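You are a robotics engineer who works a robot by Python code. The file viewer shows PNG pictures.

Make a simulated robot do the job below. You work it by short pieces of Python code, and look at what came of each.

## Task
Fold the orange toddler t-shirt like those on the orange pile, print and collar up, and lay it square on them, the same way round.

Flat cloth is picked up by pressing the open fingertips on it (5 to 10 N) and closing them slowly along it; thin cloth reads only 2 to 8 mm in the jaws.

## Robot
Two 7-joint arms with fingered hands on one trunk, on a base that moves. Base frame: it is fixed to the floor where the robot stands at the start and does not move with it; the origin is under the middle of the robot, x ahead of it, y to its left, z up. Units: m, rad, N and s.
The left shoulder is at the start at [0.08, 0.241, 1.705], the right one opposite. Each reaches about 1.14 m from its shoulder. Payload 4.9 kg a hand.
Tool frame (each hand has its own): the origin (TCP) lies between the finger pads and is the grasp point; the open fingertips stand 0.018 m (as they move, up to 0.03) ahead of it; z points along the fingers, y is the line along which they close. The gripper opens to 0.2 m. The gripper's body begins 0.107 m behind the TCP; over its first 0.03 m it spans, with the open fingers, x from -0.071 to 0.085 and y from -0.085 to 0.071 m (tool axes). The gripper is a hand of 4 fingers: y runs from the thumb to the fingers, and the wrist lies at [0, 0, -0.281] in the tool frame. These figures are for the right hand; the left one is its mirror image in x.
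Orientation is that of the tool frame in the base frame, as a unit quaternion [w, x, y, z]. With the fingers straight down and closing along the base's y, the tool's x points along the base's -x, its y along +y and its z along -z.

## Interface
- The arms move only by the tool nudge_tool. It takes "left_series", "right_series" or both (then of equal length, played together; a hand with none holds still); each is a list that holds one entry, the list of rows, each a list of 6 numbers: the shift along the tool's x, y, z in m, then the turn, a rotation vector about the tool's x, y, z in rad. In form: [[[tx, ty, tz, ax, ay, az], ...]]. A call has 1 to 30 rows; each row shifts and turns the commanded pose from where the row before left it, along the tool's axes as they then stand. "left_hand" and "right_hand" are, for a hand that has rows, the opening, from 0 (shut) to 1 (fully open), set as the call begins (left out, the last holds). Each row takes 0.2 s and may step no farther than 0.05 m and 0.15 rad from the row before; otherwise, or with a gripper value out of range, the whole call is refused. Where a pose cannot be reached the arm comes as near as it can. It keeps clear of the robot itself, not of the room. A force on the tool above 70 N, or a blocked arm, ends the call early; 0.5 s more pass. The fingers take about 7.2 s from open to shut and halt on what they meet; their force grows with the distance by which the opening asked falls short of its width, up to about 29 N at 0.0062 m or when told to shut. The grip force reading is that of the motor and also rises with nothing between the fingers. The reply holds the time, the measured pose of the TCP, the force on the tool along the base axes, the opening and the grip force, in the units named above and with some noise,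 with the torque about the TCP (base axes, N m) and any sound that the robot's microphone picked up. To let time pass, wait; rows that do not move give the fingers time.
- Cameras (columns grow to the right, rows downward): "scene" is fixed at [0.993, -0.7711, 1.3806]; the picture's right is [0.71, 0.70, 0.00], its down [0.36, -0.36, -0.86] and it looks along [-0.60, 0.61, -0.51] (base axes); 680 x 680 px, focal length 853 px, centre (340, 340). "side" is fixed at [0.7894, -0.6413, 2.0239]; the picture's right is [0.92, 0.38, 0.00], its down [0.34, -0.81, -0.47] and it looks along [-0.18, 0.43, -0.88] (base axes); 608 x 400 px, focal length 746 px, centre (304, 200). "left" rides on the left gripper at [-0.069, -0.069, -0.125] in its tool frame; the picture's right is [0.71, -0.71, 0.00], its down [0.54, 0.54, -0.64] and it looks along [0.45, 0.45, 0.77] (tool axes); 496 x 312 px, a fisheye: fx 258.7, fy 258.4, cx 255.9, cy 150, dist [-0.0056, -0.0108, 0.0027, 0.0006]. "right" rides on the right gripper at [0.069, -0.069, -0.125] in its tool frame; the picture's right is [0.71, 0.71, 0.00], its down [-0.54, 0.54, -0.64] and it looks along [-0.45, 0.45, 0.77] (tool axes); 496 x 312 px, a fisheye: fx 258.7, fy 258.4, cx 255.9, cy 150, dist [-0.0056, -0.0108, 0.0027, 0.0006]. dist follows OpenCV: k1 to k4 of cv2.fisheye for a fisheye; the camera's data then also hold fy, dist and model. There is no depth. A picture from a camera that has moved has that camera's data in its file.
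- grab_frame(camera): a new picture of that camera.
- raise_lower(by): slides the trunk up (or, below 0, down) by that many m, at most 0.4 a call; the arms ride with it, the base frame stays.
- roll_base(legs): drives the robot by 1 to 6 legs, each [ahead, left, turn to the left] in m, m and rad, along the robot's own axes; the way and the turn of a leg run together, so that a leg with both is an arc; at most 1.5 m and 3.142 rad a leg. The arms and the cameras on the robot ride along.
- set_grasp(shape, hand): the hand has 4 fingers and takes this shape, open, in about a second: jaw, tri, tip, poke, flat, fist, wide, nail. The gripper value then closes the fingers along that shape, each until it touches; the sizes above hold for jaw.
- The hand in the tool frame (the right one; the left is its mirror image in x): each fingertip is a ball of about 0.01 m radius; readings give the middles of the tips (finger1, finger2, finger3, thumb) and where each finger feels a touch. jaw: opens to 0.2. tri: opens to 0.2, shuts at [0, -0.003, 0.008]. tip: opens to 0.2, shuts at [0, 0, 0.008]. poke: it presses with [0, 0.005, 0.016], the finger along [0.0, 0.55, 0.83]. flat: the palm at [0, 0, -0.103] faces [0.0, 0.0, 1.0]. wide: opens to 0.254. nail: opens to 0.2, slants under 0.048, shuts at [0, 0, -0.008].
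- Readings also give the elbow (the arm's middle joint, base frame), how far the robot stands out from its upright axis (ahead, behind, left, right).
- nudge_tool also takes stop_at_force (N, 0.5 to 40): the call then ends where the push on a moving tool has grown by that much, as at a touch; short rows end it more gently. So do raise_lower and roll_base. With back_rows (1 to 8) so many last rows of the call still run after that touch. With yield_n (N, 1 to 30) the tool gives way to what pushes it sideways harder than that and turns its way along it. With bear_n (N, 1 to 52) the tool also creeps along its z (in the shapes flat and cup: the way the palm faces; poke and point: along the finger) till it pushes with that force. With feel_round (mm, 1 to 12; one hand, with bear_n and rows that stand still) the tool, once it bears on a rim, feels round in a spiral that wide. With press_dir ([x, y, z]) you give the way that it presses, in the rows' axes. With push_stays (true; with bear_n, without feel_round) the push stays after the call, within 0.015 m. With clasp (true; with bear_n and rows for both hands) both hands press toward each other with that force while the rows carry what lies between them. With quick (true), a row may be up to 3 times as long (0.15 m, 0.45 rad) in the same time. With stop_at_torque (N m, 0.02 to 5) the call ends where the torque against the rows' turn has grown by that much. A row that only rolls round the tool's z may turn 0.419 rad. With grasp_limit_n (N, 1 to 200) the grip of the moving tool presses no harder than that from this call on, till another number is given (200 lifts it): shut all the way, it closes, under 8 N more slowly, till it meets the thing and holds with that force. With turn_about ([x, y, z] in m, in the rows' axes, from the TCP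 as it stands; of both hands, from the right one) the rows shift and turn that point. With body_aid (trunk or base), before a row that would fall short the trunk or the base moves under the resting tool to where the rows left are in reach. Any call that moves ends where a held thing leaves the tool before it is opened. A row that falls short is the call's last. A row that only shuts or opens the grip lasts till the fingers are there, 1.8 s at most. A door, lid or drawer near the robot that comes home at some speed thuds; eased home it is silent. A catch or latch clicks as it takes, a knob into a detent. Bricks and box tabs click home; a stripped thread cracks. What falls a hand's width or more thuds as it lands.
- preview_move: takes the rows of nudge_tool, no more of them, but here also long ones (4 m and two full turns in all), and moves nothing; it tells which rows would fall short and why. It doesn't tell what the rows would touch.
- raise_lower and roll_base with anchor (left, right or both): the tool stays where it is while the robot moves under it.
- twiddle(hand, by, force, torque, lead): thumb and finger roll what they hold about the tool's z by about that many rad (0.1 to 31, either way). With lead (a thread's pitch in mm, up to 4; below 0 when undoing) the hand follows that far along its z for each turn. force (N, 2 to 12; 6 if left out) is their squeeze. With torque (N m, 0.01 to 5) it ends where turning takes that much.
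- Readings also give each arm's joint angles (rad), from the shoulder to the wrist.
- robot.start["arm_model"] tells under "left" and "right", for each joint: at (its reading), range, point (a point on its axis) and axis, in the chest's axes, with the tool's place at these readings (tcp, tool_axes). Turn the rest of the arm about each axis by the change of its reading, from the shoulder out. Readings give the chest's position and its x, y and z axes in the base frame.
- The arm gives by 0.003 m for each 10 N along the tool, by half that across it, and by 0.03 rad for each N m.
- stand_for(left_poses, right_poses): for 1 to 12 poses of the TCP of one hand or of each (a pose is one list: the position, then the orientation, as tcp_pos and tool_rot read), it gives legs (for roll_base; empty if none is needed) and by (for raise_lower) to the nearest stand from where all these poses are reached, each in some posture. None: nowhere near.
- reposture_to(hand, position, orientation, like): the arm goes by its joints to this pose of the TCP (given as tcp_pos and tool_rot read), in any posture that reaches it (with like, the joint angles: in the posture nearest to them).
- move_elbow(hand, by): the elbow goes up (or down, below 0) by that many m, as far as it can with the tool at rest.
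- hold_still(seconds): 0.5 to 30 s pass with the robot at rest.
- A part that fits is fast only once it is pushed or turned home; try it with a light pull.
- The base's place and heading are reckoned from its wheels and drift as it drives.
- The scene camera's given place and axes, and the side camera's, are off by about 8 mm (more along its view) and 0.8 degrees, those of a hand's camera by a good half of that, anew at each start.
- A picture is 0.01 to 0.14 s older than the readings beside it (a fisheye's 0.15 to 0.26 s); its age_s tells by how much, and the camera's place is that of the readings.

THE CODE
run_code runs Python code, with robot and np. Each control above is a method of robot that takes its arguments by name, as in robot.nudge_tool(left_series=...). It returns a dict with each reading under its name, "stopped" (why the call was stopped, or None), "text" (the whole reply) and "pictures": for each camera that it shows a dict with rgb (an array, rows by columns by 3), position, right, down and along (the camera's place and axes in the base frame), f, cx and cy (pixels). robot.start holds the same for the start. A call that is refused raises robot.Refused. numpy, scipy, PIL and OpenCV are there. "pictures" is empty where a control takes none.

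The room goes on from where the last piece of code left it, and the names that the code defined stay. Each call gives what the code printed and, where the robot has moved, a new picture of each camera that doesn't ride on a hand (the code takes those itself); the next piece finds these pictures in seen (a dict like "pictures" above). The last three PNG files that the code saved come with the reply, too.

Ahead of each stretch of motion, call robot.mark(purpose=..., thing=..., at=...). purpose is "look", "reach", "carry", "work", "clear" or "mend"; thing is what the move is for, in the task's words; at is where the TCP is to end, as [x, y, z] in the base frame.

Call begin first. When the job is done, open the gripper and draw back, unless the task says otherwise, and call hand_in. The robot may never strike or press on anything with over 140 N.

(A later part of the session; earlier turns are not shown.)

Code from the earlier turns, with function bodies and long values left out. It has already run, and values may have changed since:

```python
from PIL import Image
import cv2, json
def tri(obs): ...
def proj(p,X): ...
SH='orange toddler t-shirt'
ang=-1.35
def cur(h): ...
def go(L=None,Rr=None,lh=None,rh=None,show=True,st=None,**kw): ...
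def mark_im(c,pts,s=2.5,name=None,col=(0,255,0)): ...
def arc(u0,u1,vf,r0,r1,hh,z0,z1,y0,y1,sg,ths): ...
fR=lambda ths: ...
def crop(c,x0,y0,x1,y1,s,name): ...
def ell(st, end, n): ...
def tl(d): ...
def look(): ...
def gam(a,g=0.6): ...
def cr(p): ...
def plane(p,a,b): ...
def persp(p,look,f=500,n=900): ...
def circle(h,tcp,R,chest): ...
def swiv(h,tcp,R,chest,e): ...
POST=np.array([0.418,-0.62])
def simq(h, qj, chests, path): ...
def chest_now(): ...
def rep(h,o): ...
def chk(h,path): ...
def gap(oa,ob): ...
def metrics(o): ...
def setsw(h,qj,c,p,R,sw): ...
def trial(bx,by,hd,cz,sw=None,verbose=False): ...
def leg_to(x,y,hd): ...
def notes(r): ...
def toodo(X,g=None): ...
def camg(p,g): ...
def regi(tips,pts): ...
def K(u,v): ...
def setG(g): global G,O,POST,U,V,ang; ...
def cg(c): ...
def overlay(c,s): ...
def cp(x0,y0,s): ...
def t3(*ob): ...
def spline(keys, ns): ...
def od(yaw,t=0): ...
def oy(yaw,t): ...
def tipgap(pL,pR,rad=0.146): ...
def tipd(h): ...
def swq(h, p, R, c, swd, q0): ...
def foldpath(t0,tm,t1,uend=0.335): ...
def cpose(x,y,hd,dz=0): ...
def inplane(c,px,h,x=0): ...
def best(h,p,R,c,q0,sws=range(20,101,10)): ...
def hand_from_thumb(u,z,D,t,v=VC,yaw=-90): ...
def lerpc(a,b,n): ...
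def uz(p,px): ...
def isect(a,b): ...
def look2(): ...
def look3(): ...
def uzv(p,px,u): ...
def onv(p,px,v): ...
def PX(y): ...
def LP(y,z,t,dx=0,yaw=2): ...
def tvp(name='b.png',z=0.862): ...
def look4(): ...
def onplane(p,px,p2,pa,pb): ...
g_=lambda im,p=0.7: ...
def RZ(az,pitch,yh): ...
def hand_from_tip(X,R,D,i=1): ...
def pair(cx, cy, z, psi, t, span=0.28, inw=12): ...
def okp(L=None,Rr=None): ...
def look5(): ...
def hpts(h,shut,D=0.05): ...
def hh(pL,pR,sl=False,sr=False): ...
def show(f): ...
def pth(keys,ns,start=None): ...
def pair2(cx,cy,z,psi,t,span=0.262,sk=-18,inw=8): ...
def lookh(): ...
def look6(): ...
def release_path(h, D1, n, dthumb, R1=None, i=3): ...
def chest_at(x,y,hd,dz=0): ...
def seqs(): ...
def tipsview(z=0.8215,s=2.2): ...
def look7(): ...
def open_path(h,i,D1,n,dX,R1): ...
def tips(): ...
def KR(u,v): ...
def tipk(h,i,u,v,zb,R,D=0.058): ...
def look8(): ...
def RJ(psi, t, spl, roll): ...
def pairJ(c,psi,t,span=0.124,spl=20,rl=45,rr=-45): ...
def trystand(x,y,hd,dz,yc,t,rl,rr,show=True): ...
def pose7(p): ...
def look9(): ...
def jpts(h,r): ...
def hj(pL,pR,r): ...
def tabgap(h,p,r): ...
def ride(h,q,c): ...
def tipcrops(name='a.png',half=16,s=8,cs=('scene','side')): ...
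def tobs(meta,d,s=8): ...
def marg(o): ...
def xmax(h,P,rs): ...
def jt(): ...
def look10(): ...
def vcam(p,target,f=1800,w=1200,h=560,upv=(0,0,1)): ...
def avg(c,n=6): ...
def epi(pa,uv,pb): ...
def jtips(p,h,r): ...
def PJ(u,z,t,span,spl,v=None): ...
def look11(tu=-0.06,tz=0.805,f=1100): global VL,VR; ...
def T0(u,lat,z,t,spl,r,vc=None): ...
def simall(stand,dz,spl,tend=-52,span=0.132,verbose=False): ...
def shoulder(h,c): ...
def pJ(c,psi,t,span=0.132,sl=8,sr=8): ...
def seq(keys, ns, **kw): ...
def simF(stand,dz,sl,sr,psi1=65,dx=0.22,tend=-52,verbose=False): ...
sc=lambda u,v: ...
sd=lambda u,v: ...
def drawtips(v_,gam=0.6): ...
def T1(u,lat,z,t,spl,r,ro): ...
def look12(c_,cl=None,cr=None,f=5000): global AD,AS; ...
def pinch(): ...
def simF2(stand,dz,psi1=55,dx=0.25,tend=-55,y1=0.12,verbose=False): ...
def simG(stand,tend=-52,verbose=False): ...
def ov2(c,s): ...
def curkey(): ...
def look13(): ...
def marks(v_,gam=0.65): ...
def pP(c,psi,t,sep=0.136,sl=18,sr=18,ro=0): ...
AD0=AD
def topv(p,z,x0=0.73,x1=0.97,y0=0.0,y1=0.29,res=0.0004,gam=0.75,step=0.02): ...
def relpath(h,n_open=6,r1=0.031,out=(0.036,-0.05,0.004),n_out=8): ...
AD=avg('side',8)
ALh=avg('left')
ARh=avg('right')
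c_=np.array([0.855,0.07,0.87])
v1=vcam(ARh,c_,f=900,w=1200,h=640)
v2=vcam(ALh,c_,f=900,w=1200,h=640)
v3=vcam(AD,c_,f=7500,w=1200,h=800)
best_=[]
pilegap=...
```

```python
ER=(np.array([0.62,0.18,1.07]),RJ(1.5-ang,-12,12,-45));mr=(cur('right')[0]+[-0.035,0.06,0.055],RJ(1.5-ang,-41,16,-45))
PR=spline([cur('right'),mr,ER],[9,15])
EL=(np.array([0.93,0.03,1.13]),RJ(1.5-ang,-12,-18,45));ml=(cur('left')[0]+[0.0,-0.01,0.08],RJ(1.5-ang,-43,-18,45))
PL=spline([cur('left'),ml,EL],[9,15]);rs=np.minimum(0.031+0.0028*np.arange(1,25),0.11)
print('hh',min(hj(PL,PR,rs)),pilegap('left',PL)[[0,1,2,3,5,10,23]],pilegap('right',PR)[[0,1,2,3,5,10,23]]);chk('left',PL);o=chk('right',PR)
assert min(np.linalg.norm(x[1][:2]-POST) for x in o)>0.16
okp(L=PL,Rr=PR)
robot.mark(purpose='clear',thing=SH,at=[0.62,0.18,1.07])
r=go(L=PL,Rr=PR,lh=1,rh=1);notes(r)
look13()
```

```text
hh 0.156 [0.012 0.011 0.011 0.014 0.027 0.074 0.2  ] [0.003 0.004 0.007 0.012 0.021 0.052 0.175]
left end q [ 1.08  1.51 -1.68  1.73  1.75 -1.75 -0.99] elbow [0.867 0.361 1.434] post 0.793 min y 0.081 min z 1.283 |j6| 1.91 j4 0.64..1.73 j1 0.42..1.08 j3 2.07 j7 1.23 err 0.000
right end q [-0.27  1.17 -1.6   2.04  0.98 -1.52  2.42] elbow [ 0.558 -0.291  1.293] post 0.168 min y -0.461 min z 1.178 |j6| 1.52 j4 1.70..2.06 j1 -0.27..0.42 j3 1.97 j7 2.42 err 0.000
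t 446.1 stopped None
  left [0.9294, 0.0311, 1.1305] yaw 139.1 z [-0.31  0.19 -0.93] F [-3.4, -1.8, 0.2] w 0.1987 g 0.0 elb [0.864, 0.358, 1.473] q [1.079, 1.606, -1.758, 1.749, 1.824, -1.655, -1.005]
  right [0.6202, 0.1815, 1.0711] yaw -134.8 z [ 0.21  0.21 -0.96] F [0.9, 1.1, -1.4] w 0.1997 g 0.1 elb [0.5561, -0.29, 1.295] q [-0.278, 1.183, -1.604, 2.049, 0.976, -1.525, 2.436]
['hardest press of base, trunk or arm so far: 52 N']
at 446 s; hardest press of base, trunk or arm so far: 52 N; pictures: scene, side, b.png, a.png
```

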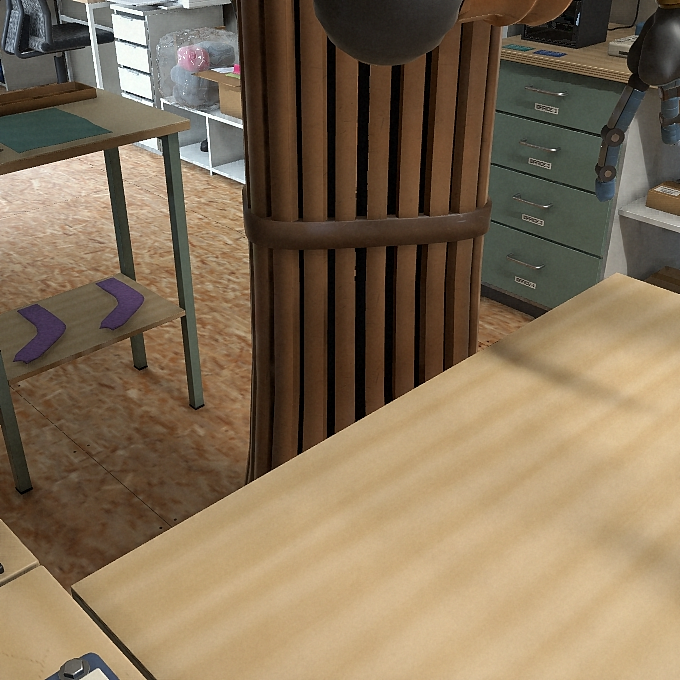

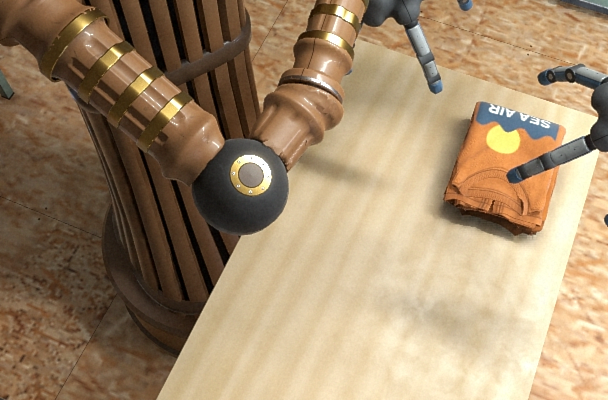

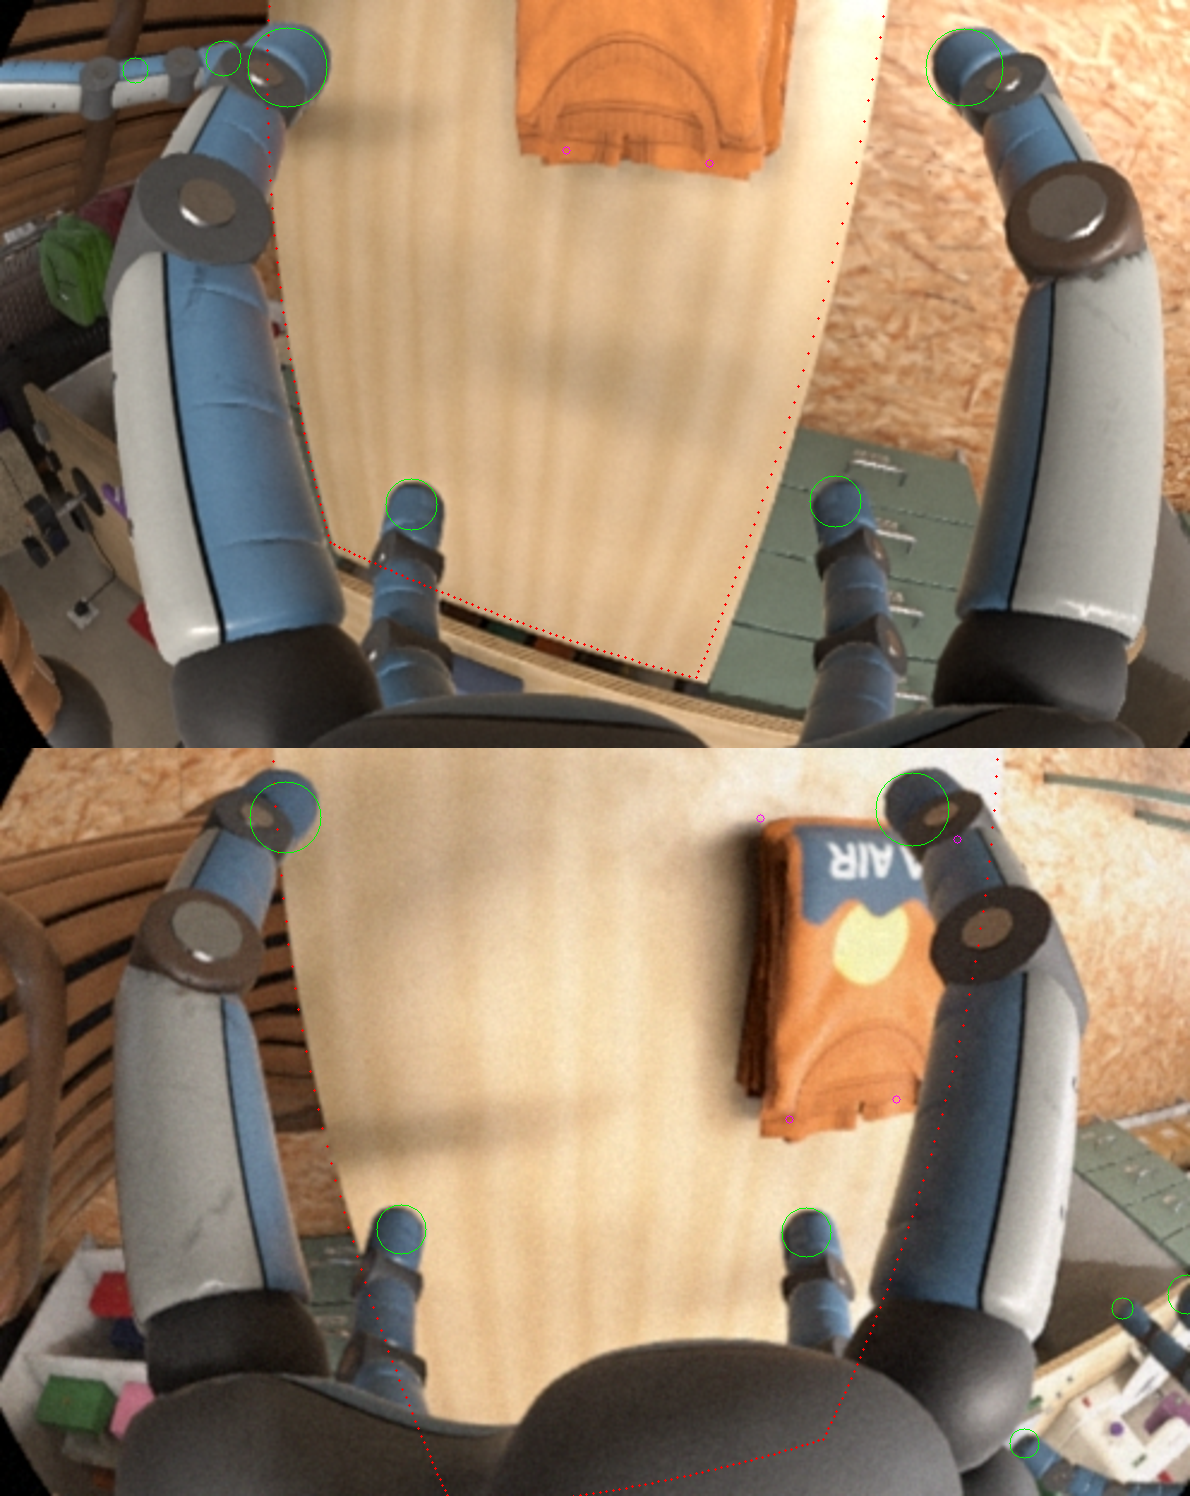

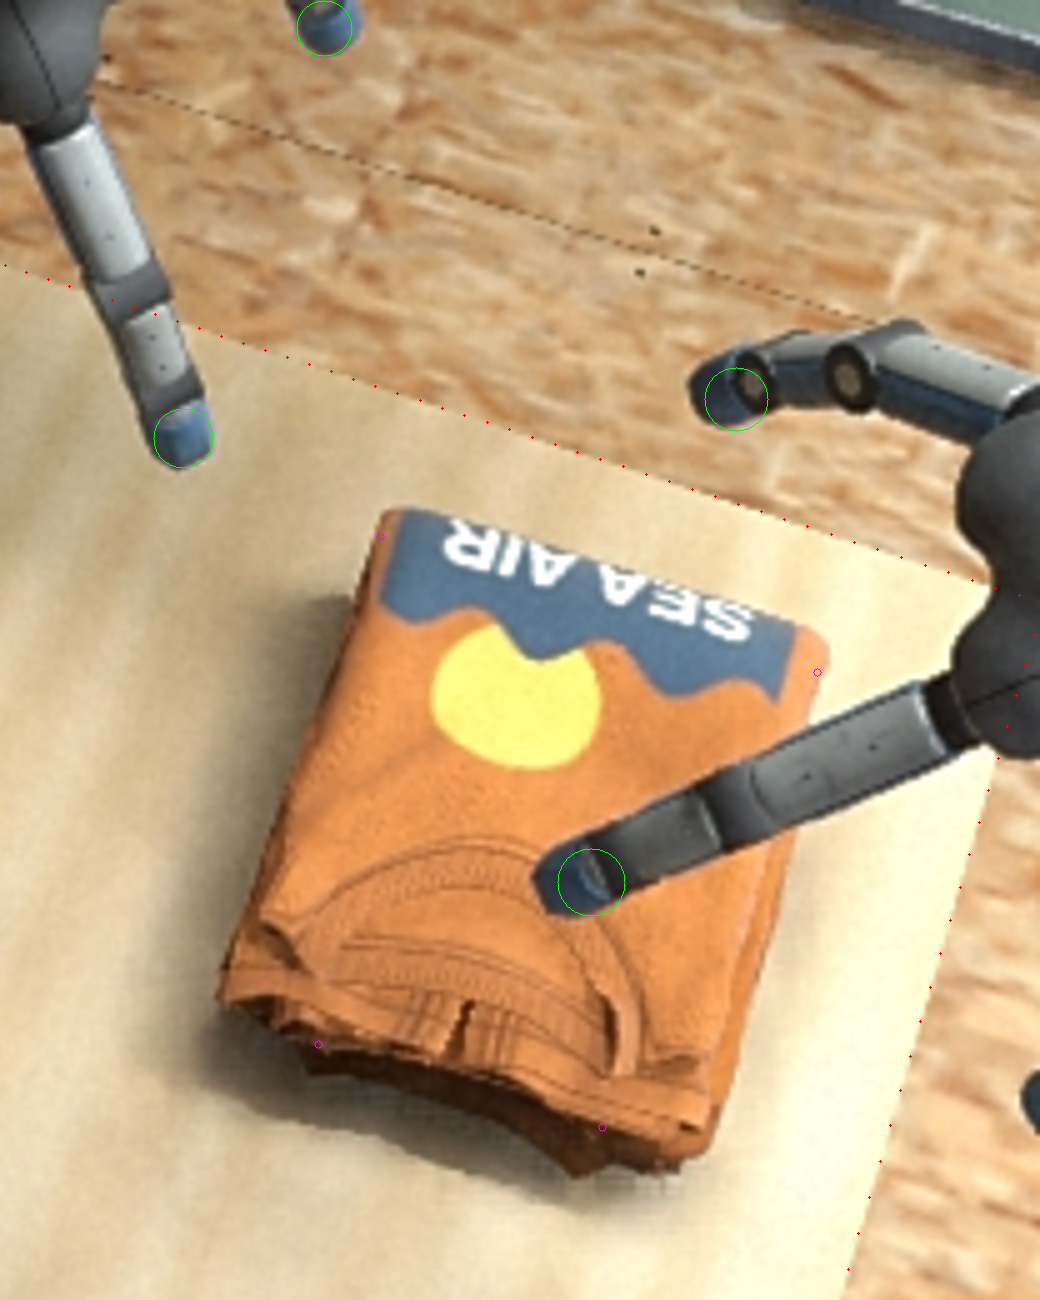

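```python
AD=avg('side',8);ALh=avg('left');ARh=avg('right')
Image.fromarray(np.vstack([np.hstack([topv(AD0,0.857),topv(AD,0.878)]),np.hstack([topv(ARh,0.878),topv(ALh,0.878)])])).save('a.png')
def sun(p):
    im=cv2.cvtColor(topv(p,0.878,step=1,gam=1.0),cv2.COLOR_RGB2HSV);m=((im[...,0]>22)&(im[...,0]<38)&(im[...,2]>150));m[:180]=0;m[370:]=0;m[:,:150]=0;m[:,400:]=0
    ys,xs=np.nonzero(m);return proj(p,[0.73+xs.mean()*0.0004,0.29-ys.mean()*0.0004,0.878])[0]
print('sun centre',tri([(AD,*sun(AD)),(ARh,*sun(ARh))]))
```

```text
sun centre (array([0.832 , 0.1733, 0.8909]), [0.0016, 0.0016])
at 446 s; hardest press of base, trunk or arm so far: 52 N; pictures: a.png
```

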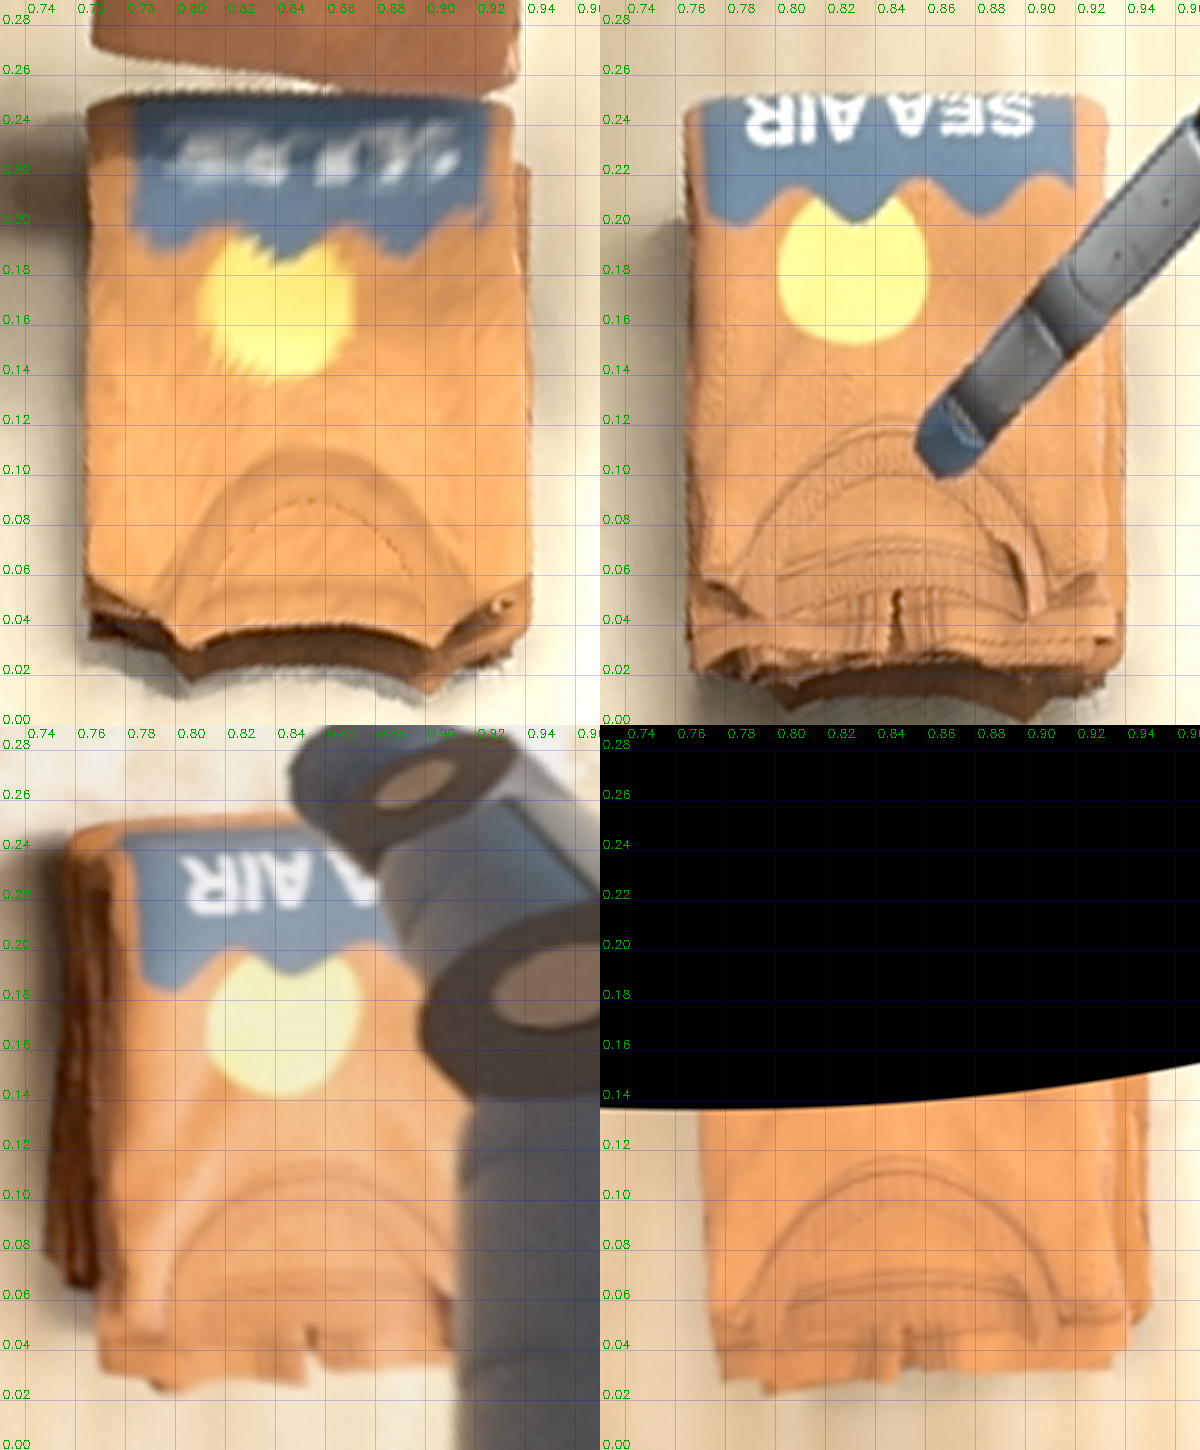

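Request:
hand_in()

```text
Handed in.
```

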